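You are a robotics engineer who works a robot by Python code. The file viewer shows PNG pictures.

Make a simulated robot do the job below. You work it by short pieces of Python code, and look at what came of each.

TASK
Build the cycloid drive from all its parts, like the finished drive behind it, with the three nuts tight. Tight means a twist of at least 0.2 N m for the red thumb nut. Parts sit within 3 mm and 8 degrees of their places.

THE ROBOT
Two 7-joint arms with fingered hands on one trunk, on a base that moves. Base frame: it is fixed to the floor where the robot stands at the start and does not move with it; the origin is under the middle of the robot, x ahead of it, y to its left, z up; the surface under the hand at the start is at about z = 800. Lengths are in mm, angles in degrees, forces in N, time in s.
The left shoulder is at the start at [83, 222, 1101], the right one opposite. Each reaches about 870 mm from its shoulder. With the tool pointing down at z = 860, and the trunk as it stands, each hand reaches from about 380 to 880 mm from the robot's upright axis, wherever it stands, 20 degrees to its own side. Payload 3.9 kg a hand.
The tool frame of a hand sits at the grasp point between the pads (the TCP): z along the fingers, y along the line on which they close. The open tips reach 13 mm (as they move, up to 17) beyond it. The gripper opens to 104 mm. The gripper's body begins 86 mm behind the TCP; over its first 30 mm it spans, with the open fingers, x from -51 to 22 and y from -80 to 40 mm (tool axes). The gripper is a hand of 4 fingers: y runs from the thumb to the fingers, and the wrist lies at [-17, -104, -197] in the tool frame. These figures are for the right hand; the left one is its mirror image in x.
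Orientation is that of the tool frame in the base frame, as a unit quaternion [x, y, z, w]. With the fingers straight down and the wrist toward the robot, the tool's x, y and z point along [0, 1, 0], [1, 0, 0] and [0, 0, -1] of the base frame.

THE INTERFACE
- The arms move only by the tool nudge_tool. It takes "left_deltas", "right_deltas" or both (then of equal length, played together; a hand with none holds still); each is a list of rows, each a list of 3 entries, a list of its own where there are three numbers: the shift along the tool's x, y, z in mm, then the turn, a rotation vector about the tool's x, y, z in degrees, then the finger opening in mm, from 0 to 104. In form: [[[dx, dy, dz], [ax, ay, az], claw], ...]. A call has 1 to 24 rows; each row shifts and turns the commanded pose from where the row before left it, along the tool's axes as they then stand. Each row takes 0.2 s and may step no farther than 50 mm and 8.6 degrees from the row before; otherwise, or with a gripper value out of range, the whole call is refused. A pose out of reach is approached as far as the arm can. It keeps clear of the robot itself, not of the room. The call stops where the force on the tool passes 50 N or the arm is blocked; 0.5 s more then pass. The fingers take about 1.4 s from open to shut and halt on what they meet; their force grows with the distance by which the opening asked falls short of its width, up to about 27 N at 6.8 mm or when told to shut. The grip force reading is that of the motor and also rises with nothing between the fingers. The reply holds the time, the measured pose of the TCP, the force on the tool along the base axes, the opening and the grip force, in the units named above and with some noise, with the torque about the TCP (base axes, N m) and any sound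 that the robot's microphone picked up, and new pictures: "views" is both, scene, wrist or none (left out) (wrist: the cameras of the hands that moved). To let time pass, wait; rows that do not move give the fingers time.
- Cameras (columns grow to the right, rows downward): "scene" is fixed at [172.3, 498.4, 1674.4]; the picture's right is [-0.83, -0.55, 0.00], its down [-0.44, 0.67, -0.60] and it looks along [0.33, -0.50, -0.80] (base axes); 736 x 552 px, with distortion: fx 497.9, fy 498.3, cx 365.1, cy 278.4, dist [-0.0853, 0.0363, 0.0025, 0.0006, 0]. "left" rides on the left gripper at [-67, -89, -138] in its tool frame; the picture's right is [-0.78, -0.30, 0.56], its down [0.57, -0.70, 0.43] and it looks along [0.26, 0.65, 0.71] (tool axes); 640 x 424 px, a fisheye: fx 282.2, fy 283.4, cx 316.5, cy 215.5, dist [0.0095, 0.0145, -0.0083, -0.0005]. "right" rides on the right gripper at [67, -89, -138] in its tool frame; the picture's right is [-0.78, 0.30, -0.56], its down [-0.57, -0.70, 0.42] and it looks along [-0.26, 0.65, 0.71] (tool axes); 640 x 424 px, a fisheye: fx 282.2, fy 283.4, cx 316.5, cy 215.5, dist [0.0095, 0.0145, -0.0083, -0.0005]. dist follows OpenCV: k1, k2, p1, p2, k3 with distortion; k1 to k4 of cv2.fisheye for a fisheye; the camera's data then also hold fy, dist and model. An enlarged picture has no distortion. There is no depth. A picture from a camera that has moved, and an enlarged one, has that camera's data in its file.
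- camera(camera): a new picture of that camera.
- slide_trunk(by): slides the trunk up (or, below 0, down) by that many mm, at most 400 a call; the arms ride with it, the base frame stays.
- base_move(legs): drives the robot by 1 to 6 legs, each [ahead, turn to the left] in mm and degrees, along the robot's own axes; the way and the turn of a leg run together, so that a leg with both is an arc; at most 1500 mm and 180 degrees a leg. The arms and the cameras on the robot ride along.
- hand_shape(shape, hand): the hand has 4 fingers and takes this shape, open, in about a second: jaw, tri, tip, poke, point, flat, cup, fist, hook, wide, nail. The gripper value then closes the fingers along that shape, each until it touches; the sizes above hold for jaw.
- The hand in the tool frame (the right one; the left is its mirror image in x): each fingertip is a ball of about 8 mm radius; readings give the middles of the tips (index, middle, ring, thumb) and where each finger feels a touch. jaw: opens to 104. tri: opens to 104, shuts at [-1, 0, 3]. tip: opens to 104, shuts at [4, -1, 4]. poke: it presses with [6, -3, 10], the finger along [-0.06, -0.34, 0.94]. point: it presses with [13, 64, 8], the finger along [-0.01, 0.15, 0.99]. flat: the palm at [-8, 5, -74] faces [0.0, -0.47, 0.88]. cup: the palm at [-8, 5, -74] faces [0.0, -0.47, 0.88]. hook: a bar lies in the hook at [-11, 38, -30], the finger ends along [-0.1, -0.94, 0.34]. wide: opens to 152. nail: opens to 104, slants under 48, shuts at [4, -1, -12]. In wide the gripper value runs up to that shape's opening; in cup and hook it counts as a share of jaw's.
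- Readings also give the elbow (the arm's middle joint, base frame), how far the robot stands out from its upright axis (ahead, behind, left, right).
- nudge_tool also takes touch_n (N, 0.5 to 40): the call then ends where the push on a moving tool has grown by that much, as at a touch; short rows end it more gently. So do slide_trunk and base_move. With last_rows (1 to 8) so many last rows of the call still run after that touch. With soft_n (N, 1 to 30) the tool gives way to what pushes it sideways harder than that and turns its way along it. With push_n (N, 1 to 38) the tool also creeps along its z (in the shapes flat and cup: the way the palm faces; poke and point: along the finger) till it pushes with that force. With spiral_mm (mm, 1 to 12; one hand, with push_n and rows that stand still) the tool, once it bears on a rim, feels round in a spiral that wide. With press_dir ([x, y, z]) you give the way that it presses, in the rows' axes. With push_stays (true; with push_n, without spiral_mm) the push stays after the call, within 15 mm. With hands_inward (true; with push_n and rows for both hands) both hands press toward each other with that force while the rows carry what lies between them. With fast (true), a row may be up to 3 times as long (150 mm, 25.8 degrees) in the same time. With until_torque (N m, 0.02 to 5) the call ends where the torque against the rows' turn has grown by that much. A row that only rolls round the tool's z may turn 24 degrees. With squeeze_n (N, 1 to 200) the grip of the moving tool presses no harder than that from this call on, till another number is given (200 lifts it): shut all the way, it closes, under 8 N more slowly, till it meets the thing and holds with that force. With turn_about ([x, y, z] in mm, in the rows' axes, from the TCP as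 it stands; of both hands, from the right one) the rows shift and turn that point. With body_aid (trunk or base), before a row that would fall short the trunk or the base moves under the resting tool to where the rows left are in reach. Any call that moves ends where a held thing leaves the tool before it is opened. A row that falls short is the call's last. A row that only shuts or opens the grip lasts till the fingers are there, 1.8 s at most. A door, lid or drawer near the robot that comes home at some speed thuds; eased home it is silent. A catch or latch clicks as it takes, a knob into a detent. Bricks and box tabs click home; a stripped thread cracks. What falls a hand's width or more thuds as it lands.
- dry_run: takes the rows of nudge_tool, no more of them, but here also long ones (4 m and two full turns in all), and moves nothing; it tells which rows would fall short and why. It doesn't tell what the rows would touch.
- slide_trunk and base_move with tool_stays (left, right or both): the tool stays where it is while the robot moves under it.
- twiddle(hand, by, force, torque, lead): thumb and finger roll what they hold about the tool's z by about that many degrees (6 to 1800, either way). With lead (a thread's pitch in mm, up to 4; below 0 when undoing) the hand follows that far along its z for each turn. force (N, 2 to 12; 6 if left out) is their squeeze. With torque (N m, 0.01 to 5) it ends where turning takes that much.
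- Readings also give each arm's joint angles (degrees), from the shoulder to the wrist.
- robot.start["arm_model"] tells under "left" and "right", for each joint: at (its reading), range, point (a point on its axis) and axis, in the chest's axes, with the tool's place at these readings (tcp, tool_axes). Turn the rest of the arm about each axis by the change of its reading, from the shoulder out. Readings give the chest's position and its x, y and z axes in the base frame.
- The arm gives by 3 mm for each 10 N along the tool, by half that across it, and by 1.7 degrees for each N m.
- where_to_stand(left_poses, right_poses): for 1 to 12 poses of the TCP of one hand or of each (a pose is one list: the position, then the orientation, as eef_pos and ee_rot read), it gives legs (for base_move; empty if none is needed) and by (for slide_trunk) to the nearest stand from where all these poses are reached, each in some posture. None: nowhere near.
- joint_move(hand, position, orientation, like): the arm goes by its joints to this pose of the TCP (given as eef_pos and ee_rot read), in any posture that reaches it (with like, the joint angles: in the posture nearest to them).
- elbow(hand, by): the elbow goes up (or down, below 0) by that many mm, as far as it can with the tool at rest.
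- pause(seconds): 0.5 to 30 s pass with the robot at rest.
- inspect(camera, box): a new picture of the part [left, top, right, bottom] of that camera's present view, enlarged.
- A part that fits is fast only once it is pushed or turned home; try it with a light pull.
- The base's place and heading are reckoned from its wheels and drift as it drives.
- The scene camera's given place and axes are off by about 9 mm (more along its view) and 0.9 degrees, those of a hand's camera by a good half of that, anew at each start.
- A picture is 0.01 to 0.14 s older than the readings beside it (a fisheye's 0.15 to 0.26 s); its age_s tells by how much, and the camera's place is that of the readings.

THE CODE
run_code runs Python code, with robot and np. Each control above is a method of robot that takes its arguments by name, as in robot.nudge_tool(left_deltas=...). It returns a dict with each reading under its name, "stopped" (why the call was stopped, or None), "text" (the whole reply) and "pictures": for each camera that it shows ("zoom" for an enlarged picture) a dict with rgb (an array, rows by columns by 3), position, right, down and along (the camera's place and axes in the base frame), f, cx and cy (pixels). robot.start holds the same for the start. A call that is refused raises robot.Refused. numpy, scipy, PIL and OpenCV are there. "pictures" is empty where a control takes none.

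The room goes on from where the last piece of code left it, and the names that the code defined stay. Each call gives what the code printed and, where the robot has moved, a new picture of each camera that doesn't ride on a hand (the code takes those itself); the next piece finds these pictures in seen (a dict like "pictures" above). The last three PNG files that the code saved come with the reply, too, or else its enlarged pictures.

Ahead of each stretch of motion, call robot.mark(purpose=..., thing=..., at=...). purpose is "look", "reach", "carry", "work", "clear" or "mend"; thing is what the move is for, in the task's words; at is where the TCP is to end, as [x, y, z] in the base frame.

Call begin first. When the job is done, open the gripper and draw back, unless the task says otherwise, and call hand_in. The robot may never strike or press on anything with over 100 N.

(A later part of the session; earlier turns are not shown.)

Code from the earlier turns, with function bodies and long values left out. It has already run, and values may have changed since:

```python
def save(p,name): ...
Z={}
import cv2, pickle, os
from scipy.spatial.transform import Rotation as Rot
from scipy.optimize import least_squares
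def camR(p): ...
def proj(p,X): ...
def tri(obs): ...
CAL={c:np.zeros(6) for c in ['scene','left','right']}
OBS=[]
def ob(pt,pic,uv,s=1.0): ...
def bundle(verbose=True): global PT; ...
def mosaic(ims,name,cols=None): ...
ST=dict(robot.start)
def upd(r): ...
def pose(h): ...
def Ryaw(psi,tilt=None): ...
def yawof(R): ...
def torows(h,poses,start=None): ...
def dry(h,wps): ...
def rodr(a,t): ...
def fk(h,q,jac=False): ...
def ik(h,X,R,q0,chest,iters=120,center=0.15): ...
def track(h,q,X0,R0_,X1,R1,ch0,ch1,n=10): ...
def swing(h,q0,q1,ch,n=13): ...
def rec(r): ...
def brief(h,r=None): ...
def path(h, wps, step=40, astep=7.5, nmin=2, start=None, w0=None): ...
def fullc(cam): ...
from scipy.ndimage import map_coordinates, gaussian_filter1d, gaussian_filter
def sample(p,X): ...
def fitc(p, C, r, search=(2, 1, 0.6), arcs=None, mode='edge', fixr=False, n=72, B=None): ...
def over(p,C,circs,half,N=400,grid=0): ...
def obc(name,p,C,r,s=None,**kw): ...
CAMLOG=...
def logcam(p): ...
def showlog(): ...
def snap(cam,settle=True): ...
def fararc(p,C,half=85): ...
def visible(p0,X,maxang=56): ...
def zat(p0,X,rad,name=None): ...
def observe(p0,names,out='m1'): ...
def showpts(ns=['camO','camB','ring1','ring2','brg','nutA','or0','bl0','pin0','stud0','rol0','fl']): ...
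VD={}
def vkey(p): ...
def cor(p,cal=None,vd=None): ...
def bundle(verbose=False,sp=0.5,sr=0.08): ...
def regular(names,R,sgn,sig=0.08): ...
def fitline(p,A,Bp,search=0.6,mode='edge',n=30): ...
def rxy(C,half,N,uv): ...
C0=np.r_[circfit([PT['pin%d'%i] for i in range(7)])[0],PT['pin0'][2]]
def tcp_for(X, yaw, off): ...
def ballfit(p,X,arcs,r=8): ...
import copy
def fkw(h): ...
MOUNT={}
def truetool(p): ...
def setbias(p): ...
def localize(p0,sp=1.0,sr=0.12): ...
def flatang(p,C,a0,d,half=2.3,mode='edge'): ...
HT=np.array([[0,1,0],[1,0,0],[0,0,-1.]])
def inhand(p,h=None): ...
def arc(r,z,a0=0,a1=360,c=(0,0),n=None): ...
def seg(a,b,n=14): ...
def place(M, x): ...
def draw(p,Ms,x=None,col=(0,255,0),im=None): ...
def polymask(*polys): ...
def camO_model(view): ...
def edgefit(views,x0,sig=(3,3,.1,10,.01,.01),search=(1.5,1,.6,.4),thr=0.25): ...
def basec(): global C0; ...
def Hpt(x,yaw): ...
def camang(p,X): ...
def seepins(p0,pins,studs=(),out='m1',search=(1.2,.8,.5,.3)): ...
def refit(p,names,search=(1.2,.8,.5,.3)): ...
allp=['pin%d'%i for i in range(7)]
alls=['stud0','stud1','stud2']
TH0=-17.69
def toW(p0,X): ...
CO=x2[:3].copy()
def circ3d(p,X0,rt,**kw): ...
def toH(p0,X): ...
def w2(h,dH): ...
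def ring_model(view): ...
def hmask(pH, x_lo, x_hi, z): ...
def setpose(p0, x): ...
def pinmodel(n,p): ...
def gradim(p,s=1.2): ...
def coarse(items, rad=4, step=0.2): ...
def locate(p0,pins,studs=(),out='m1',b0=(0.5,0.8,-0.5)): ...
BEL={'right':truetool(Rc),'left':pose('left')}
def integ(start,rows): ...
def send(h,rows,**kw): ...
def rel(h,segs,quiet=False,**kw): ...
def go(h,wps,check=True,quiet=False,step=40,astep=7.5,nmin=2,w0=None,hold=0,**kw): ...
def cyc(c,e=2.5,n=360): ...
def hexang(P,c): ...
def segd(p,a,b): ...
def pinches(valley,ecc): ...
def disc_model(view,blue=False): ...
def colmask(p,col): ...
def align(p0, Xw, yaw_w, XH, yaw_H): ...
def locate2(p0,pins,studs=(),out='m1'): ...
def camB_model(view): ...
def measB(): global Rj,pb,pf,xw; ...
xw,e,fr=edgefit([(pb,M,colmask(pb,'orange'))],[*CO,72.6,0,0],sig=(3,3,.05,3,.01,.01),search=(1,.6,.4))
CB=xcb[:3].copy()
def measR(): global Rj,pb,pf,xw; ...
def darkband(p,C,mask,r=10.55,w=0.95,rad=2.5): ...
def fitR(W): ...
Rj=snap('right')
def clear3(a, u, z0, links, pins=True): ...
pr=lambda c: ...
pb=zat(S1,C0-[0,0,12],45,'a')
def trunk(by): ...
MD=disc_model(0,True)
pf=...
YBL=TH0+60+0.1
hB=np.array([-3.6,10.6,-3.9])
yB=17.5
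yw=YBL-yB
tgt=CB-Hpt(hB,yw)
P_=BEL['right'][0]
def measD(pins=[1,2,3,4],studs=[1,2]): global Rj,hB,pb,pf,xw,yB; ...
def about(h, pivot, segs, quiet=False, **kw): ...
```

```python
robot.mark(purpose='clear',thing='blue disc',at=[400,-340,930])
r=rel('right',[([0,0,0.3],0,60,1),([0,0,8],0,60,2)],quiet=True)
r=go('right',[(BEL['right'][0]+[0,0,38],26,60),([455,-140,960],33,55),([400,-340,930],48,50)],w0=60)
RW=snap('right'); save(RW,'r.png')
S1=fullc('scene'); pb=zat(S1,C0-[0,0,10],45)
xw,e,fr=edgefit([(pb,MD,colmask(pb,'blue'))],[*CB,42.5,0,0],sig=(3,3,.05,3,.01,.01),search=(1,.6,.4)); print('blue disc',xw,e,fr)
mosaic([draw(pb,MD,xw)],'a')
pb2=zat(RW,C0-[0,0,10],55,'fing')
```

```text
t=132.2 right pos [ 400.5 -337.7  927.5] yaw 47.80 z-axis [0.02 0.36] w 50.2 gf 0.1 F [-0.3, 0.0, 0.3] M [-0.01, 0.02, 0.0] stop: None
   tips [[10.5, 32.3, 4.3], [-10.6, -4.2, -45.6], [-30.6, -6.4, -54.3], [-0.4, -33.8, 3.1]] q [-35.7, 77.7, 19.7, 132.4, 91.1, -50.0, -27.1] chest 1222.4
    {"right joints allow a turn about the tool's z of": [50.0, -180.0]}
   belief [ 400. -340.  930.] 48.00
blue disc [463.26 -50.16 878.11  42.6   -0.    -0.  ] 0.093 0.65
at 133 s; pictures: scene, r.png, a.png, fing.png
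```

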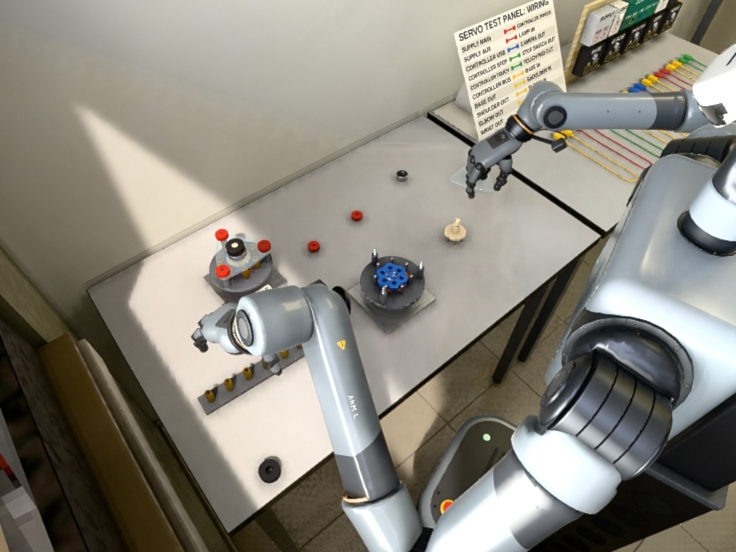

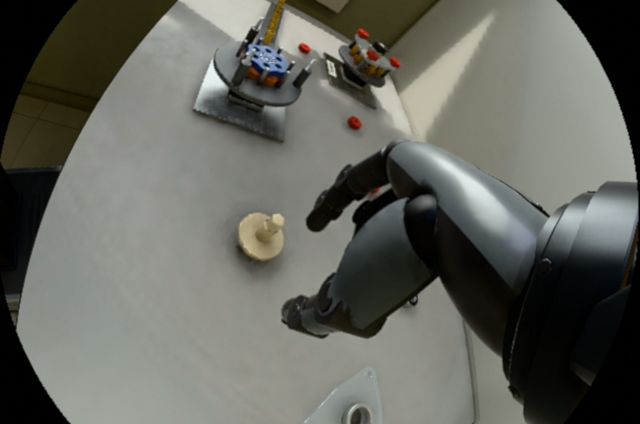

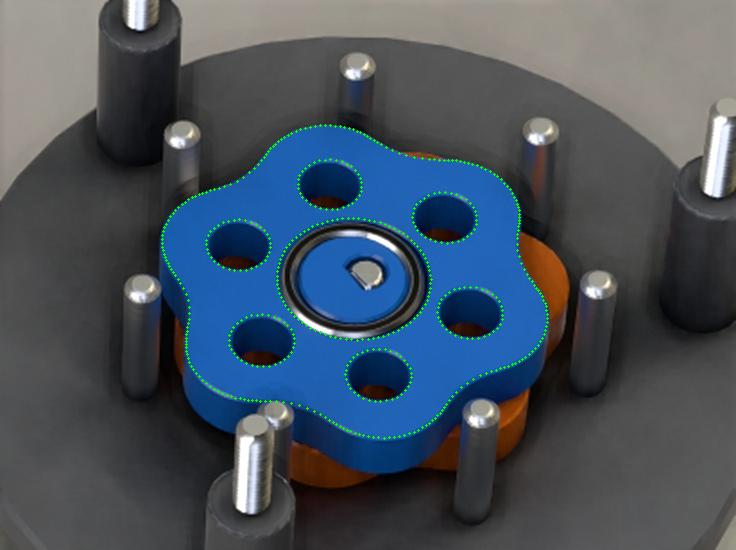

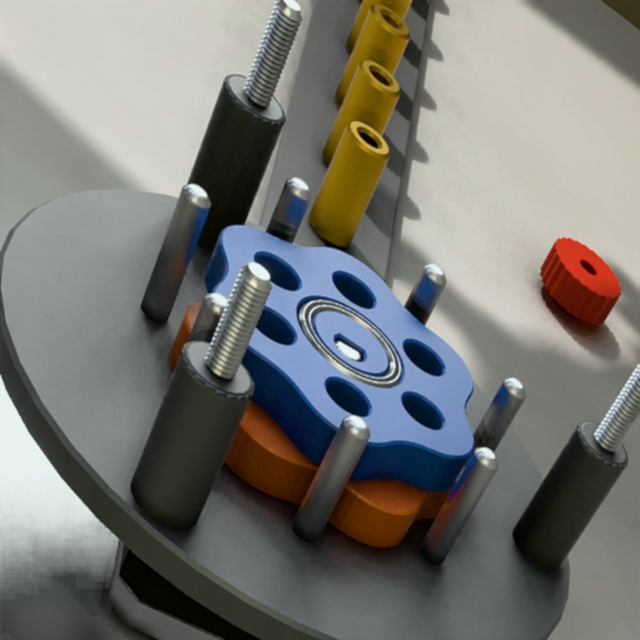

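```python
locate2(RW,[0,1,3,4,5,6],[0,1,2],out=None)
robot.mark(purpose='reach',thing='roller',at=[535,120,860])
r=rec(robot.hand_shape(shape='tip',hand='left')); brief('left',r)
L2=snap('left'); save(L2,'l.png')
def roller_model(view,bottom=True):
    M=[arc(6.2,0,n=50),arc(4.3,0,n=36),arc(3.3,-1,view+110,view+250,n=14),arc(7,-0.8,view-75,view+75,n=24)]
    a=np.radians(view+90); u=np.array([np.cos(a),np.sin(a),0])*7
    M+=[seg(u+[0,0,-2],u+[0,0,-28],26),seg(-u+[0,0,-2],-u+[0,0,-28],26)]
    if bottom: M.append(arc(7,-29.2,view-75,view+75,n=24))
    return M
def seerollers(p0,ids,out='m1',rad=3):
    ims=[]
    for i in ids:
        n='rol%d'%i
        if not visible(p0,PT[n]): continue
        p=zat(p0,PT[n]-[0,0,12],24); Mm=roller_model(camang(p,PT[n])); x0=np.r_[PT[n],0,0,0]
        x0[:3]+=coarse([(p,place(np.vstack(Mm[:4]),x0))],rad)
        x,e,fr=edgefit([(p,Mm[:4])],x0,sig=(3,3,.01,.01,.01,.01),search=(.8,.5,.3)); print(n,x[:3]-PT[n],e,fr)
        if fr>.6: ob(n,p,proj(cor(p),x[:3])[0],max(.6,0.1*p['f']/np.linalg.norm(PT[n]-p['position'])))
        ims.append(cv2.resize(draw(p,Mm,x),(400,400)))
    mosaic(ims,out,4)
seerollers(L2,range(7))
```

```text
located by ['pin0', 'pin1', 'pin3', 'pin4', 'pin5', 'pin6', 'stud0', 'stud1', 'stud2'] coarse [1.  0.6 0. ] cost 3.4 [-0.19  1.72 -0.31 -0.01 -0.06  0.06]
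true tool [ 399.13 -340.01  929.29] yaw 47.68 tilt [0.04 0.24] bias [ 1.37  1.91 -1.69] 0.13
   belief was [ 400. -340.  930.] 48.00 reading [ 400.5 -338.1  927.6]
t=133.6 left pos [534.2 285.2 995.3] yaw 0.00 z-axis [-0.16  0.16] w 98.2 gf 0.0 F [0.3, 0.1, -0.4] M [0.01, -0.02, -0.02] stop: None
   tips [[-11.4, 57.9, 2.9], [10.9, -3.1, -45.0], [29.6, -6.9, -49.4], [0.0, -60.3, 0.8]] q [10.2, 42.5, -6.9, 127.3, 31.4, -89.7, 31.3] chest 1222.4
rol0 [ 0.2   0.85 -0.  ] 0.039 0.97
rol1 [ 0.18  0.53 -0.  ] 0.057 0.98
rol2 [ 0.37  0.49 -0.  ] 0.057 0.98
rol3 [ 0.62  0.46 -0.  ] 0.063 0.97
rol4 [ 0.56  0.45 -0.  ] 0.064 0.83
rol5 [ 0.46  0.41 -0.  ] 0.077 0.81
rol6 [ 0.35  1.27 -0.  ] 0.079 0.83
at 134 s; pictures: scene, l.png, m1.png
```

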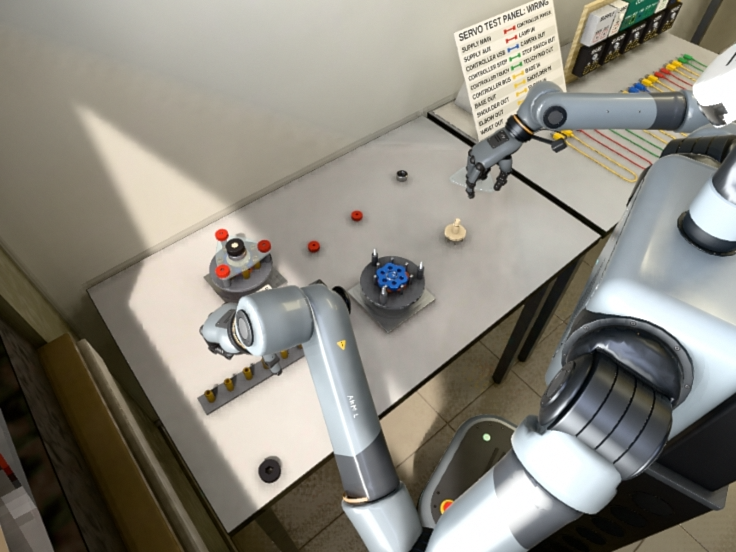

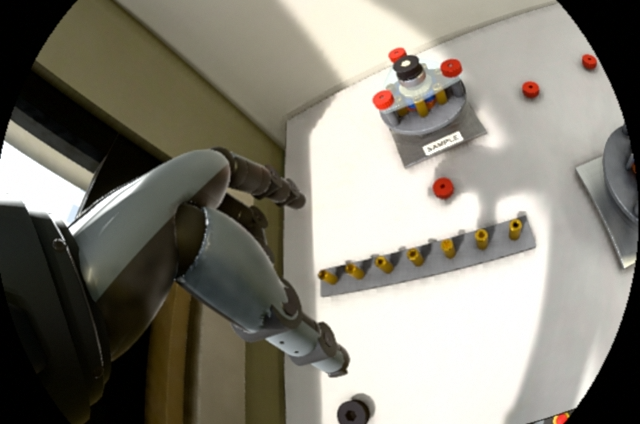

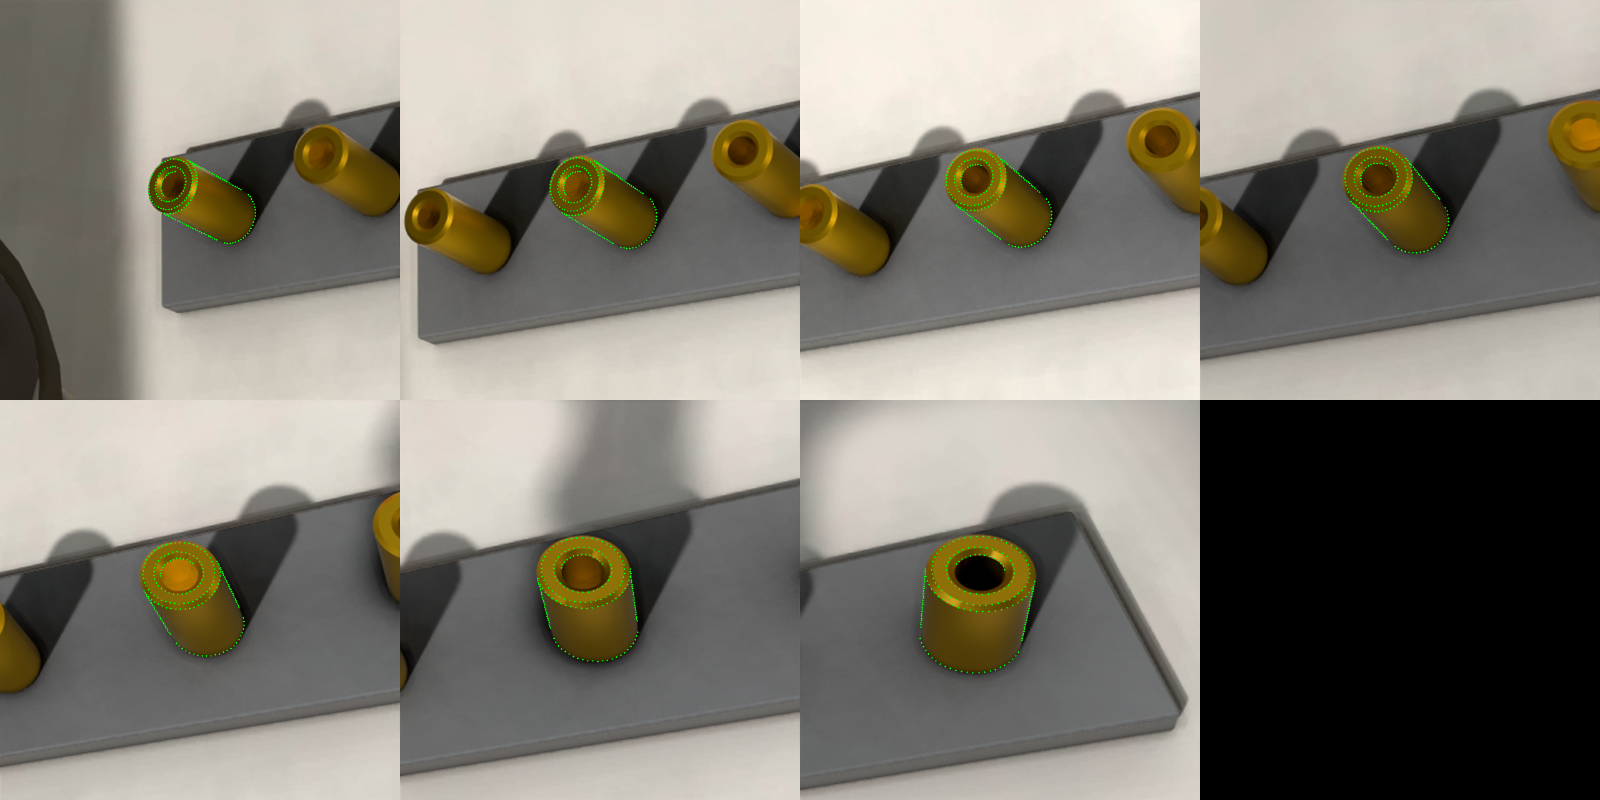

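```python
observe(L2,['nutC','nutB'],'m2')
for p_,ids in [(Z['rack'],range(5))]:
    for i in ids:
        n='rol%d'%i; Mm=roller_model(camang(p_,PT[n])); x,e,fr=edgefit([(p_,Mm[:4])],np.r_[PT[n],0,0,0],sig=(3,3,.01,.01,.01,.01),search=(.8,.5,.3))
        OBS[:]=[o for o in OBS if not(o[0]==n and o[1] is p_)]; ob(n,p_,proj(cor(p_),x[:3])[0],0.6)
OBS[:]=[o for o in OBS if not(o[0][:3]=='rol' and (o[1] is Z['rackL'] or o[1] is Z['rackR']))]
p_=zat(RW,PT['rol6'],25); Mm=roller_model(camang(p_,PT['rol6'])); x,e,fr=edgefit([(p_,Mm)],np.r_[PT['rol6'],0,0,0],sig=(3,3,.01,.01,.01,.01),search=(1.5,.8,.5,.3)); print(x,e,fr); ob('rol6',p_,proj(cor(p_),x[:3])[0],0.8)
C0old=C0.copy(); PTold=copy.deepcopy(PT)
import time; t0=time.time(); bundle(False,sp=0.9,sr=0.1); print(time.time()-t0); showpts(['rol%d'%i for i in range(7)]+['nutC','nutA','nutB','brg']); print(basec(),C0-C0old)
MnL=np.mean([camR(p)@Rot.from_quat(qq).as_matrix() for h,x,qq,p in CAMLOG if h=='left'],0)
McL=Rot.from_matrix(Rot.from_rotvec(np.radians(CAL['left'][3:])).as_matrix()@MnL).as_matrix()
P_,R_=pose('left'); MOUNT['left']=[R_.inv().apply(cor(L2)['position']-(P_-[1,1.6,-1.3])),McL]; print(MOUNT['left'])
pt=zat(L2,P_+R_.apply(ST['left_fingertips'][0]),22,'a')
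```

```text
nutC left [641.27 149.13 814.85] r 3.41 e 0.04
nutB left [684.83 -69.2  814.87] r 3.36 e 0.01
[533.61 116.96 838.12   0.    -0.    -0.  ] 0.069 0.87
cost 89.0 n 771
{'scene': array([ -0.76,  -0.12, -12.93,  -0.74,  -0.44,  -0.33]), 'left': array([ 7.08, -0.07, -3.49, -0.24, -0.59,  0.39]), 'right': array([ 2.23,  2.64, -2.85,  0.28,  0.18,  0.07])}
sd [1.41 0.89 0.98 0.04 0.07 0.07 1.07 1.13 1.05 0.14 0.14 0.1  0.44 0.48 0.43 0.06 0.06 0.06]
[('stud2', 'right', [-2.2, -13.1])]
30.518737316131592
rol0 [618.71 340.54 837.59]; rol1 [604.35 303.29 837.59]; rol2 [590.   265.92 837.59]; rol3 [575.63 228.6  837.59]; rol4 [561.39 191.23 837.58]; rol5 [547.04 153.92 837.59]; rol6 [532.66 116.6  837.59]; nutC [639.72 149.01 814.81]; nutA [ 654.88 -208.17  814.84]; nutB [683.72 -69.9  814.83]; brg [ 638.19 -397.74  815.87]; 
(array([461.61, -52.57]), np.float64(37.99705846529527)) 39.98305215669968
[461.62 -52.57 886.15] [-0.9   0.15 -0.01]
[array([ -71.27,  -92.07, -136.55]), array([[-0.78, -0.3 ,  0.54],
       [ 0.57, -0.7 ,  0.43],
       [ 0.25,  0.65,  0.72]])]
at 134 s; pictures: m2.png, a.png
```

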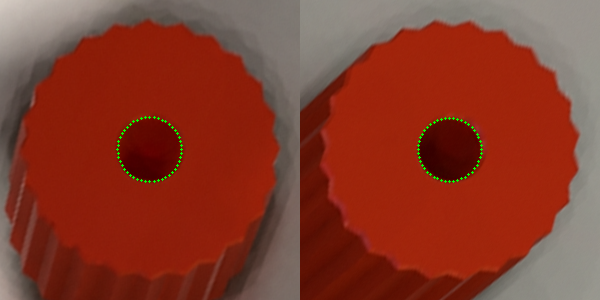

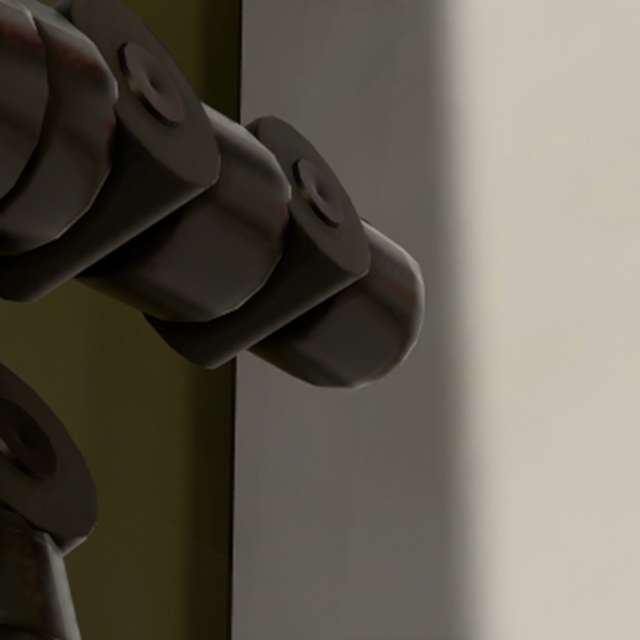

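```python
dC=C0-C0old; CO=CO+dC; CB=CB+dC; BEL['right']=truetool(RW)
TH0=float(np.degrees(np.angle(np.sum(np.exp(7j*np.angle((np.array([PT[n] for n in allp])[:,:2]-C0[:2])@[1,1j]))*np.exp(-7j*np.radians(TH0-90))))/7))+TH0; print(TH0)
def tipfix(p,h,i,arcs,r=7.4):
    pH=inhand(p); X=HT@np.array(ST[h+'_fingertips'][i]); q=pH; d=X-q['position']; d/=np.linalg.norm(d); a=q['right']-d*(q['right']@d); a/=np.linalg.norm(a); b=np.cross(d,a)
    c,rr,e=fitc(pH,X,r,arcs=arcs,B=[a,b],search=(3,2,1,.6),mode='edge',fixr=True); return HT@(c-X),e
res,e=tipfix(pt,'left',0,[(-40,110)]); print(res,e)
MOUNT['left'][0]=MOUNT['left'][0]-res
setbias(L2); BEL['left']=truetool(L2)
yw=-12
tgt=np.r_[PT['rol6'][:2]-Hpt([-0.5,-4,0],yw)[:2],858]
robot.mark(purpose='reach',thing='roller',at=tgt.tolist())
r=go('left',[([534,150,900],-10,40),(tgt,yw,28)],w0=98)
L3=snap('left'); save(L3,'l.png'); setpose(L3,(BEL['left'][0]+pose('left')[0]-[1,1.6,-1.3])/2)
pf=zat(L3,PT['rol6']+[0,0,8],40,'fing')
```

```text
-17.6349544206445
[-0.64  0.51 -0.27] 0.06393560759044764
true tool [533.59 282.86 996.74] yaw 0.02 tilt [-0.2   0.11] bias [ 0.61  2.34 -1.44] -0.02
t=136.0 left pos [536.3 122.7 857.9] yaw -12.18 z-axis [ 0.04 -0.41] w 31.0 gf 3.8 F [0.4, -0.5, -0.6] M [0.02, 0.0, -0.02] stop: None
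   tips [[-8.1, 17.5, 4.2], [11.2, -4.1, -46.3], [30.2, -7.0, -53.8], [0.2, -25.4, 3.2]] q [11.8, 31.0, -35.2, 115.2, 12.1, -72.7, 35.5] chest 1222.4
    {"left joints allow a turn about the tool's z of": [220.0, -90.0]}
   belief [533.98 120.41 858.  ] -12.00
at 136 s; pictures: scene, l.png, fing.png
```

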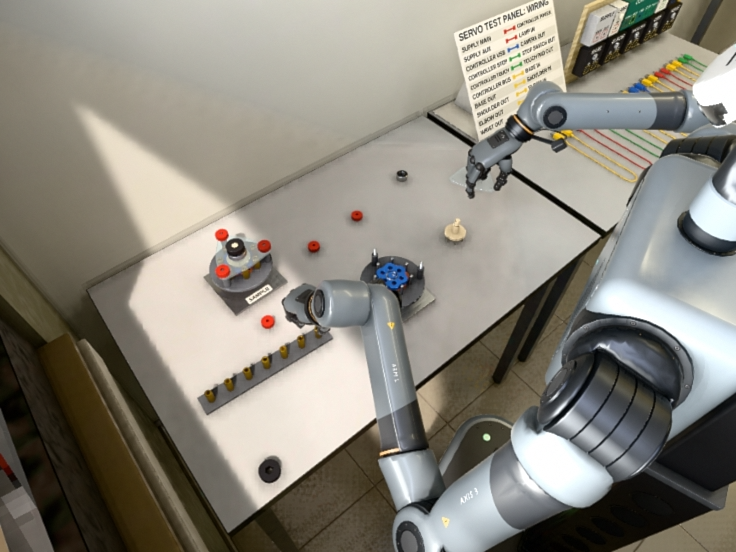

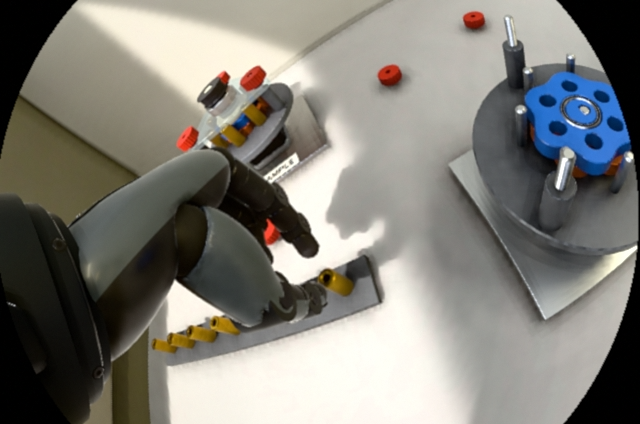

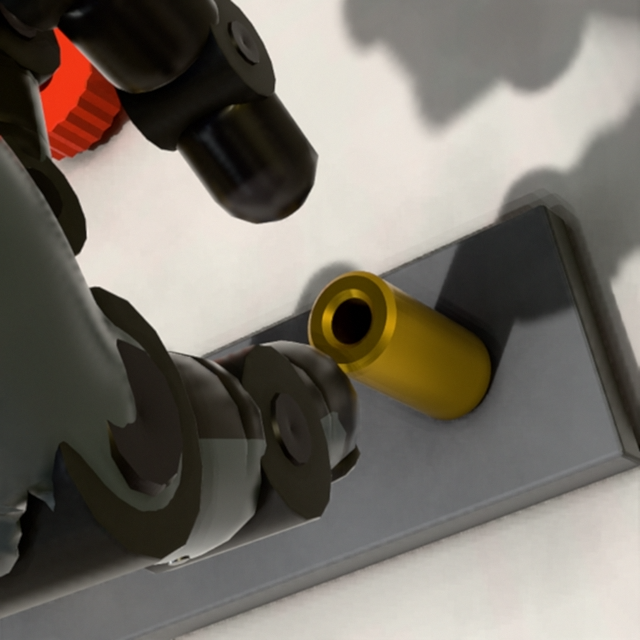

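```python
locate2(L3,[5,6],[0,2],out='m2')
seerollers(L3,[6,1,2]); observe(L3,['nutB'],'m2')
k=vkey(L3); obs=[o for o in OBS if vkey(o[1])==k]; prior=VD[k].copy()
s=least_squares(lambda v:np.concatenate([(proj(cor(o[1],None,{k:v}),PT[o[0]])[0]-o[2])/o[3] for o in obs]+[(v[:3]-prior[:3])/3,v[3:]/0.12]),VD[k],loss='cauchy',f_scale=2); VD[k]=s.x; print(s.cost,s.x); setbias(L3)
print(ST['left_fingertips'],ST['left_width']); pt=zat(L3,truetool(L3)[0]+truetool(L3)[1].apply(ST['left_fingertips'][0]),16)
print(tipfix(pt,'left',0,[(-10,140)])); print('roller in hand',toH(L3,PT['rol6']))
```

```text
located by ['pin5', 'pin6', 'stud0', 'stud2'] coarse [0.6 0.8 0. ] cost 2.5 [-0.26 -0.03 -1.59  0.11 -0.04 -0.07]
true tool [534.06 121.32 859.57] yaw -12.11 tilt [-0.06 -0.03] bias [ 2.44  1.68 -1.27] 0.02
   belief was [533.98 120.41 858.  ] -12.00 reading [536.5 123.  858.3]
rol6 [-0.08  1.1  -0.  ] 0.054 0.96
rol1 [ 0.75  2.39 -0.  ] 0.05 0.97
rol2 [ 0.58  2.14 -0.  ] 0.042 0.98
nutB left [683.07 -69.06 814.83] r 3.33 e 0.05
10.410885616632227 [ 0.54  0.1  -0.86 -0.06 -0.01  0.06]
true tool [534.51 120.61 858.72] yaw -12.10 tilt [ 0.1  -0.17] bias [ 1.99  2.39 -0.42] 0.01
[[-8.7, 19.5, 4.3], [10.9, -2.8, -46.2], [30.2, -7.0, -53.8], [-0.4, -21.8, 3.0]] 27.7
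(array([ 2.08, -2.93,  1.42]), 0.049732336483463487)
roller in hand [ -1.01  -4.25 -21.14]
at 136 s; pictures: m1.png, m2.png
```

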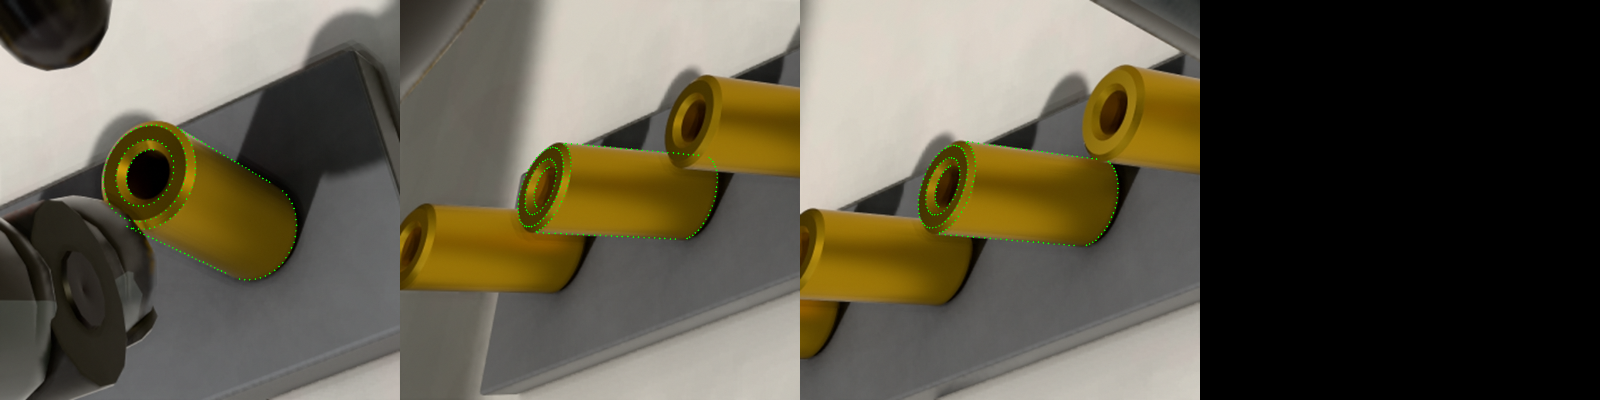

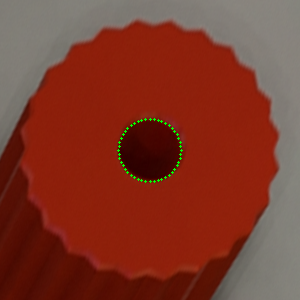

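```python
def ball(p,X,r,im,col):
    q=cor(p); d=X-q['position']; d/=np.linalg.norm(d); a=q['right']-d*(q['right']@d); a/=np.linalg.norm(a); b=np.cross(d,a); t=np.linspace(0,6.28,60)
    return draw(p,[X+r*(np.cos(t)[:,None]*a+np.sin(t)[:,None]*b)],col=col,im=im)
pH=inhand(pf); im=pf['rgb'].copy()
ball(pH,HT@np.array(ST['left_fingertips'][0]),7.4,im,(0,255,0)); ball(pH,HT@np.array(ST['left_fingertips'][3]),8.4,im,(0,255,0))
mosaic([im,pt['rgb']],'a')
print(tipfix(pf,'left',0,[(-10,140)]),tipfix(pf,'left',3,[(-90,10)],8.4))
```

```text
(array([ 2.11, -2.89,  1.38]), 0.04543595381830377) (array([-0.33,  3.18, -1.45]), 0.05253894397829818)
at 136 s; pictures: a.png
```

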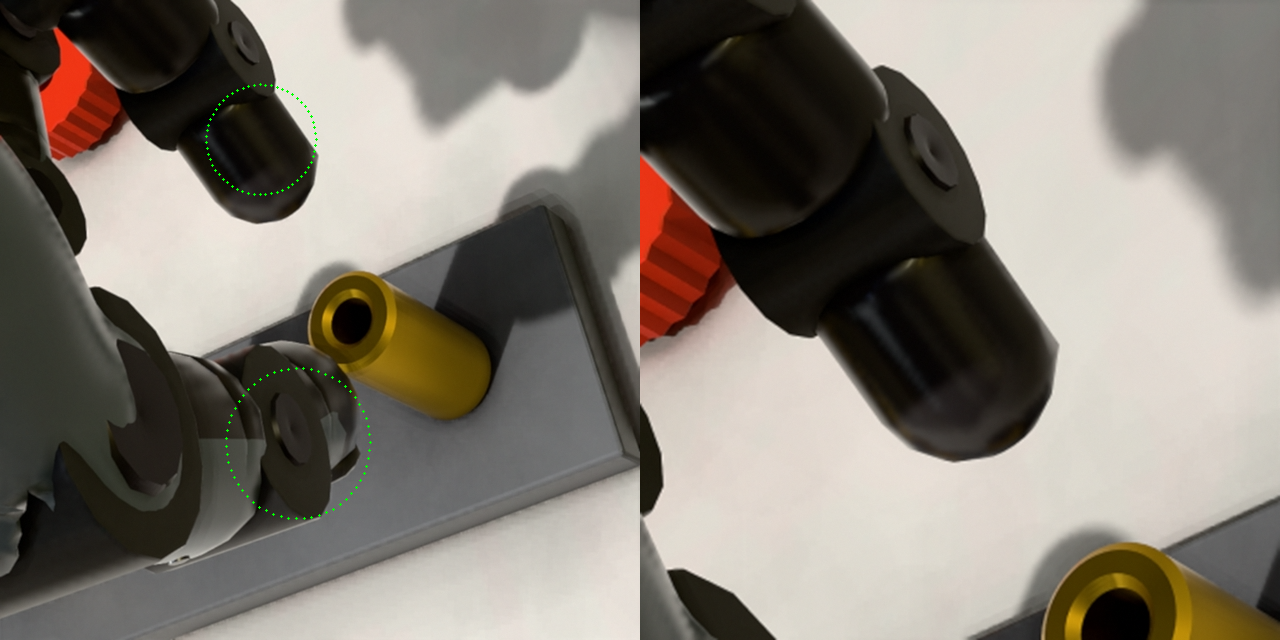

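```python
BEL['left']=truetool(L3)
robot.mark(purpose='reach',thing='roller',at=[534,120,835])
d,dy=align(L3,PT['rol6'],0,[-0.8,-4,2.5],12.1)
r=rel('left',[(d,0,28,5)],touch_n=3,quiet=True)
r=rel('left',[([0,0,0],0,0,1)],squeeze_n=6)
L4=snap('left'); brief('left'); pf=zat(L4,BEL['left'][0]-[0,0,10],30); pH=inhand(pf)
MRl=roller_model(-145+3)
xh,e,fr=edgefit([(pH,MRl,colmask(pf,'brass'))],[-0.8,-4,2.5,0,0,0],sig=(3,3,2,.01,4,4),search=(2,1.5,1,.6,.4)); print(xh,e,fr)
im=draw(pH,MRl,xh); ball(pH,HT@np.array(ST['left_fingertips'][0]),7.4,im,(255,0,0)); ball(pH,HT@np.array(ST['left_fingertips'][3]),8.4,im,(255,0,0)); mosaic([im],'a')
```

```text
t=139.6 left pos [535.  122.4 833. ] yaw -12.09 z-axis [ 0.13 -0.34] w 10.2 gf 5.6 F [0.3, 0.1, 0.4] M [-0.01, 0.01, 0.03] stop: None
   tips [[-7.1, 10.8, 3.8], [11.3, -2.6, -51.4], [29.9, -6.9, -59.1], [1.0, -13.2, 2.5]] q [10.5, 30.4, -36.3, 112.5, 10.4, -69.1, 35.7] chest 1222.4
    {'left_mean force': [0.17, 0.09, -0.04], 'left_touch': [[-6.8, 6.2, 3.2], None, None, [-2.0, -7.2, 2.6]], 'right_mean force': [0.16, -0.25, 0.12], "left joints allow a turn about the tool's z of": [220.0, -90.0]}
   belief [534.28 120.35 835.09] -12.10
t=140.1 left pos [535.2 122.3 833. ] yaw -12.09 z-axis [ 0.13 -0.34] w 10.7 gf 6.2 F [-0.2, 0.1, -0.3] M [0.04, 0.04, -0.01] stop: None
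   tips [[-7.1, 10.8, 3.8], [10.7, -3.3, -53.6], [30.2, -6.3, -63.6], [1.0, -13.2, 2.5]] q [10.5, 30.4, -36.3, 112.5, 10.4, -69.1, 35.7] chest 1222.4
[-0.58 -3.58  2.84 -0.   -6.04  6.74] 0.137 0.57
at 140 s; pictures: scene, a.png
```

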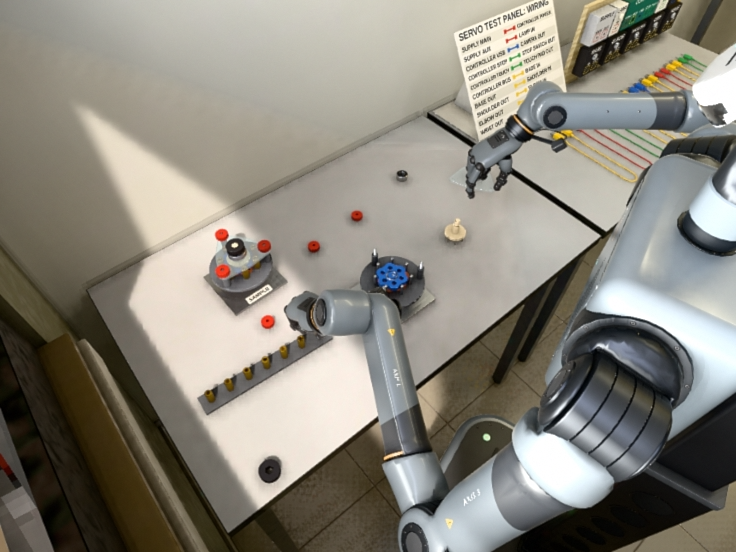

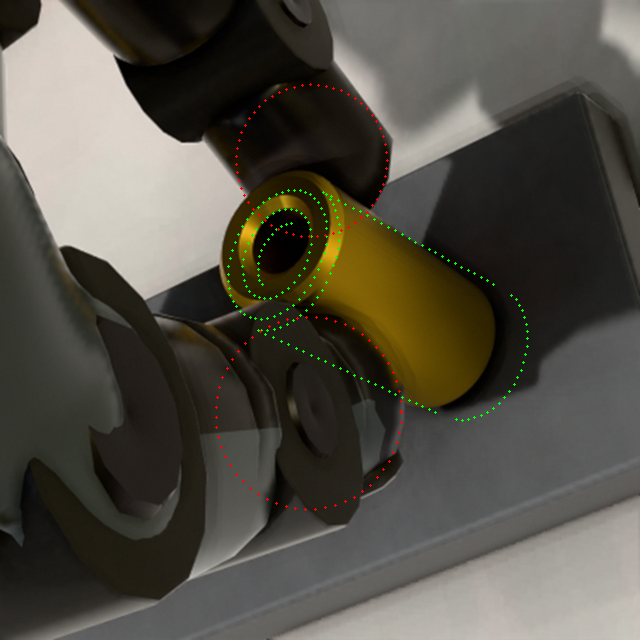

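```python
def brassmask(p):
    im=p['rgb'].astype(float); r_,g_,b_=im[...,0],im[...,1],im[...,2]
    return ((r_>1.9*b_+6)&(g_>1.5*b_+4)&(r_>55)&(r_<1.7*g_)).astype(np.float32)
def rollfit(p,x0,view,sig=(3,3,2,.01,4,4),rad=4):
    Mm=roller_model(view); g=gaussian_filter(gradim(p),1.0); bm=brassmask(p); md=cv2.dilate(bm,np.ones((7,7),np.uint8))
    P=np.vstack(Mm); x0=np.array(x0,float); q=cor(p)
    inner=np.vstack([arc(5.3,0,n=30)]+[arc(6.5,-z,view-50,view+50,n=8) for z in (6,12,18,24,27)]); gm=g*md
    def sc(x):
        uv=proj(q,place(P,x)); ui=proj(q,place(inner,x))
        return map_coordinates(gm,[uv[:,1],uv[:,0]],order=1).mean()+1.0*map_coordinates(bm,[ui[:,1],ui[:,0]],order=1).mean()
    best=[]
    t=np.arange(-rad,rad+.01,.5)
    c=sorted([(sc(x0+[a,b,0,0,0,0]),a,b) for a in t for b in t],reverse=True)[:3]
    for s_,a,b in c:
        x,e,fr=edgefit([(p,Mm,lambda uv:map_coordinates(md,[uv[:,1],uv[:,0]],order=0)>0)],x0+[a,b,0,0,0,0],sig=sig,search=(1.5,1,.6,.4)); best.append((sc(x),x,e,fr))
    best.sort(key=lambda k:-k[0]); return best[0][1:]+(Mm,)
xh,e,fr,Mm=rollfit(pH,[-0.8,-4,3.5,0,0,0],-142); print(xh,e,fr); mosaic([draw(pH,Mm,xh)],'a')
```

```text
[ 1.33 -3.78  2.37 -0.    1.21  3.25] 0.049 0.97
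at 140 s; pictures: a.png
```

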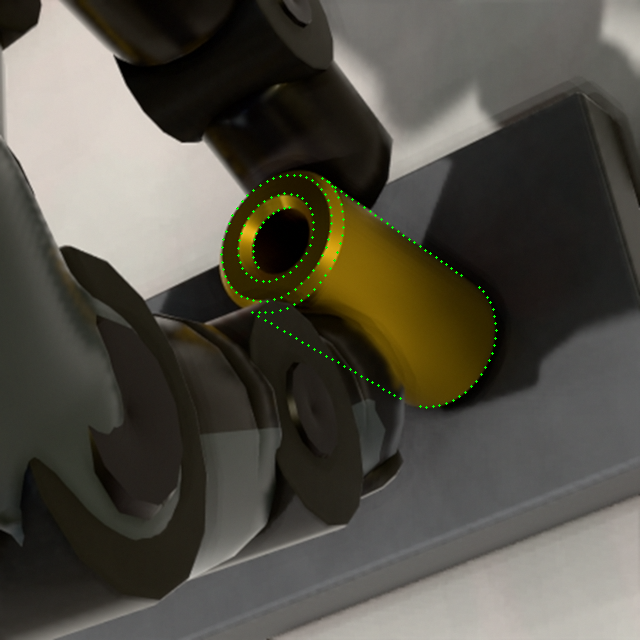

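```python
PIN=np.array([(PT[n]-C0)[:2]@[1,1j] for n in allp]); POST=np.array([(PT[n]-C0)[:2]@[1,1j] for n in alls])
def rollclear(k,yaw,ztop,op=2.5):
    u=np.exp(1j*np.radians(yaw)); c=1e9
    fing=[[(11+op,-3.3,-6.3,7.6),(16+op,-3.3,-11,4),(11+op,-3.3,-6.3,7.6),(24+op,-4.5,8,9),(31+op,-5.5,31,9)],[(-13.5-op,4.5,-5.3,8.6),(-19-op,4.5,-11,4),(-13.5-op,4.5,-5.3,8.6),(-21-op,4,10,10),(-28-op,4,38,11.5)]]
    for f in fing:
        f=np.array(f)
        for a,b in zip(f[:-1],f[1:]):
            for s in(0,.33,.67,1):
                x,y,z,rr=a+(b-a)*s; zz=PIN[k]+(x+1j*y)*u
                for Q,rq,top in [(np.delete(PIN,k),7,888),(POST,7,889),(POST,3,909)]:
                    c=min(c,np.hypot(max(np.abs(Q-zz).min()-rq,0),max(z+ztop-top,0))-rr)
    return c
ys=list(range(-70,61,10)); print('yaw  ',np.array(ys,float))
for k in range(7): print('pin',k,round(np.degrees(np.angle(PIN[k]))),np.array([rollclear(k,y,895) for y in ys]).round(0))
qL=np.array(ST['left_joint angles'])
for k in (0,1,2): print([ (y,round(ik('left',[*(C0[:2]+[PIN[k].real,PIN[k].imag]),900],Ryaw(y),qL,[0,0,1222],60)[2])) for y in (-60,-40,-20,0,20,40)])
```

```text
yaw   [-70. -60. -50. -40. -30. -20. -10.   0.  10.  20.  30.  40.  50.  60.]
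pin 0 -56 [ 6.  9. 11. 14. 11.  8.  5.  3.  1. -2. -4. -3.  1.  2.]
pin 1 -108 [ 7.  5.  3.  1.  0.  1.  1. -3. -5. -5. -3.  1.  3.  6.]
pin 2 -159 [-1.  1.  3.  2.  1.  2.  4.  6.  9. 10.  8.  5.  2. -2.]
pin 3 149 [ 2.  4.  6.  9. 12. 14. 13. 10.  7.  5.  3.  2.  2.  2.]
pin 4 98 [ -8. -10.  -9.  -8.  -7.  -4.  -2.   1.   3.   4.   2.   0.   0.   1.]
pin 5 47 [ 2.  1.  2.  3.  4.  2.  0.  0.  2.  3.  5.  8. 11. 14.]
pin 6 -5 [ 1. -1. -3. -7. -9. -8. -5. -3. -1.  2.  4.  5.  3.  1.]
[(-60, 33), (-40, 32), (-20, 29), (0, 21), (20, 12), (40, 5)]
[(-60, 27), (-40, 27), (-20, 26), (0, 18), (20, 11), (40, 4)]
[(-60, 21), (-40, 21), (-20, 25), (0, 18), (20, 11), (40, 4)]
at 140 s; pictures: none, as the robot has not moved
```

```python
YAWP={1:-55,0:-25,2:0,3:-15,4:15,5:-30,6:28}
placed=[]
def carryroller(k,xh):
    yw=YAWP[k]; bot=place(np.array([[0,0,-30.]]),xh)[0]
    tgt=PT['pin%d'%k]+[0,0,5]-Hpt(bot,yw); P_=BEL['left'][0]; y0=yawof(BEL['left'][1])
    robot.mark(purpose='carry',thing='roller',at=tgt.tolist())
    near=np.r_[C0[:2]+(P_[:2]-C0[:2])/np.linalg.norm(P_[:2]-C0[:2])*95,948]
    return go('left',[(P_+[0,0,14],y0,0),(P_+[0,0,34],y0,0),(near,y0+(yw-y0)*.6,0),([*tgt[:2],946],yw,0),(tgt,yw,0)],step=40)
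def locL(p0,out='m1'):
    # locate the left camera by the studs, bare pins and seated rollers that are not behind the hand
    h='left'; k=vkey(p0); setpose(p0,(BEL[h][0]+pose(h)[0]-[1.5,2,-1.3])/2); x,R=truetool(p0); items=[]
    def free(X):
        u=proj(cor(p0),X)[0]; return visible(p0,X) and cv2.pointPolygonTest(np.array([(0,130),(225,135),(280,185),(335,245),(365,285),(335,325),(240,345),(0,424)],np.float32),(float(u[0]),float(u[1])),False)<0
    for n in alls+allp:
        if n[0]=='p' and int(n[3]) in placed: continue
        if free(PT[n]): p=zat(p0,PT[n],13); items.append((n,PT[n],p,pinmodel(n,p)))
    for j in placed:
        X=PT['pin%d'%j]+[0,0,2]
        if free(X): p=zat(p0,X,15); items.append(('r%d'%j,X,p,roller_model(camang(p,X))[:2]))
    d=coarse([(p,np.vstack(Mm)+X) for n,X,p,Mm in items]); VD[k][:3]-=camR(p0)@d; prior=VD[k].copy()
    for srch in [(1,.7,.4,.3),(.5,.3)]:
        obs=[]; ims=[]
        for n,X,p,Mm in items:
            x,e,fr=edgefit([(p,Mm)],[*X,0,0,0],sig=(2,2,.01,.01,.01,.01),search=srch); u=proj(cor(p),x[:3])[0]
            ims.append(cv2.getRectSubPix(draw(p,Mm,x),(130,130),(float(u[0]),float(u[1]))))
            if fr>0.7: obs.append((n,X,p,u,(0.3 if n[0]=='r' else 0.08)*p['f']/np.linalg.norm(X-p['position'])))
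        s=least_squares(lambda v:np.concatenate([(proj(cor(o[2],None,{k:v}),o[1])[0]-o[3])/o[4] for o in obs]+[(v[:3]-prior[:3])/1.5,v[3:]/0.12]),VD[k],loss='cauchy',f_scale=2); VD[k]=s.x
    b=BEL[h][0]; BEL[h]=truetool(p0); print('located by',[o[0] for o in obs],'cost %.1f'%s.cost,BEL[h][0],'belief was',b,'reading',pose(h)[0])
    if out: mosaic(ims,out)
def measroller(k,xh0):
    global xw,pf,pb,Lj
    Lj=snap('left'); locL(Lj); pf=zat(Lj,BEL['left'][0]-[0,0,12],30); pH=inhand(pf)
    xh,e,fr,Mm=rollfit(pH,xh0,-142,sig=(3,3,1,.01,4,4)); R=BEL['left'][1]; W=toW(Lj,xh[:3])[0]; tl=Hpt([xh[4],xh[5],0],yawof(R))
    x0=np.r_[W,0,tl[0],tl[1]]; pb=zat(RW,W-[0,0,15],26)
    xb,e2,fr2,Mb=rollfit(pb,x0,camang(pb,W),sig=(3,3,.3,.01,3,3),rad=2); Mf=roller_model(camang(pf,W))
    mk_=lambda p:(lambda md:(lambda uv:map_coordinates(md,[uv[:,1],uv[:,0]],order=0)>0))(cv2.dilate(brassmask(p),np.ones((7,7),np.uint8)))
    mid=lambda x:place(np.array([[0,0,-15.]]),x)[0]
    X,res=tri([(cor(pf),proj(cor(pf),mid(x0))[0]),(cor(pb),proj(cor(pb),mid(xb))[0])]); x1=x0.copy(); x1[:3]+=X-mid(x0)
    xw,e3,fr3=edgefit([(pf,Mf,mk_(pf)),(pb,Mb,mk_(pb))],x1,sig=(3,3,3,.01,4,4),search=(1,.6,.4))
    o=place(np.array([[0,0,-30.]]),xw)[0]-PT['pin%d'%k]
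    print('mono in hand',xh,fr,'right',fr2,'miss',res,'both',xw,fr3,'in hand',toH(Lj,xw[:3]),'\n bottom - pin top',o,' mono',place(np.array([[0,0,-30.]]),x0)[0]-PT['pin%d'%k])
    mosaic([draw(pf,Mf,xw),draw(pb,Mb,xw)],'a'); return o,xh
r=carryroller(1,xh); o,xh=measroller(1,xh)
```

```text
t=142.8 left pos [453.5 -83.8 914.9] yaw -54.72 z-axis [-0.03  0.11] w 8.7 gf 6.2 F [1.2, -0.3, -0.3] M [-0.02, -0.01, 0.02] stop: None
   tips [[-7.1, 10.8, 3.8], [10.9, -3.1, -57.0], [29.7, -4.3, -64.6], [0.6, -13.0, 2.6]] q [29.5, 21.3, -52.3, 117.5, 28.4, -77.1, 17.3] chest 1224.3
    {'left_touch': [[-7.2, 6.3, 3.6], None, None, [-2.4, -7.5, 3.3]], "left joints allow a turn about the tool's z of": [210.0, -80.0]}
   belief [452.89 -87.3  918.78] -55.00
located by ['stud1', 'stud2', 'pin2', 'pin3', 'pin4', 'pin5'] cost 0.9 [452.03 -86.02 916.98] belief was [452.89 -87.3  918.78] reading [453.5 -83.8 915.3]
mono in hand [ 1.27 -3.82  1.88 -0.    0.94  2.  ] 0.94 right 0.95 miss [0.34 0.34] both [448.69 -88.9  920.89  -0.     2.41   0.65] 0.62 in hand [ 0.41 -4.38  3.93] 
 bottom - pin top [-1.75  1.16  4.72]  mono [-0.66  0.66  2.67]
at 143 s; pictures: scene, m1.png, a.png
```

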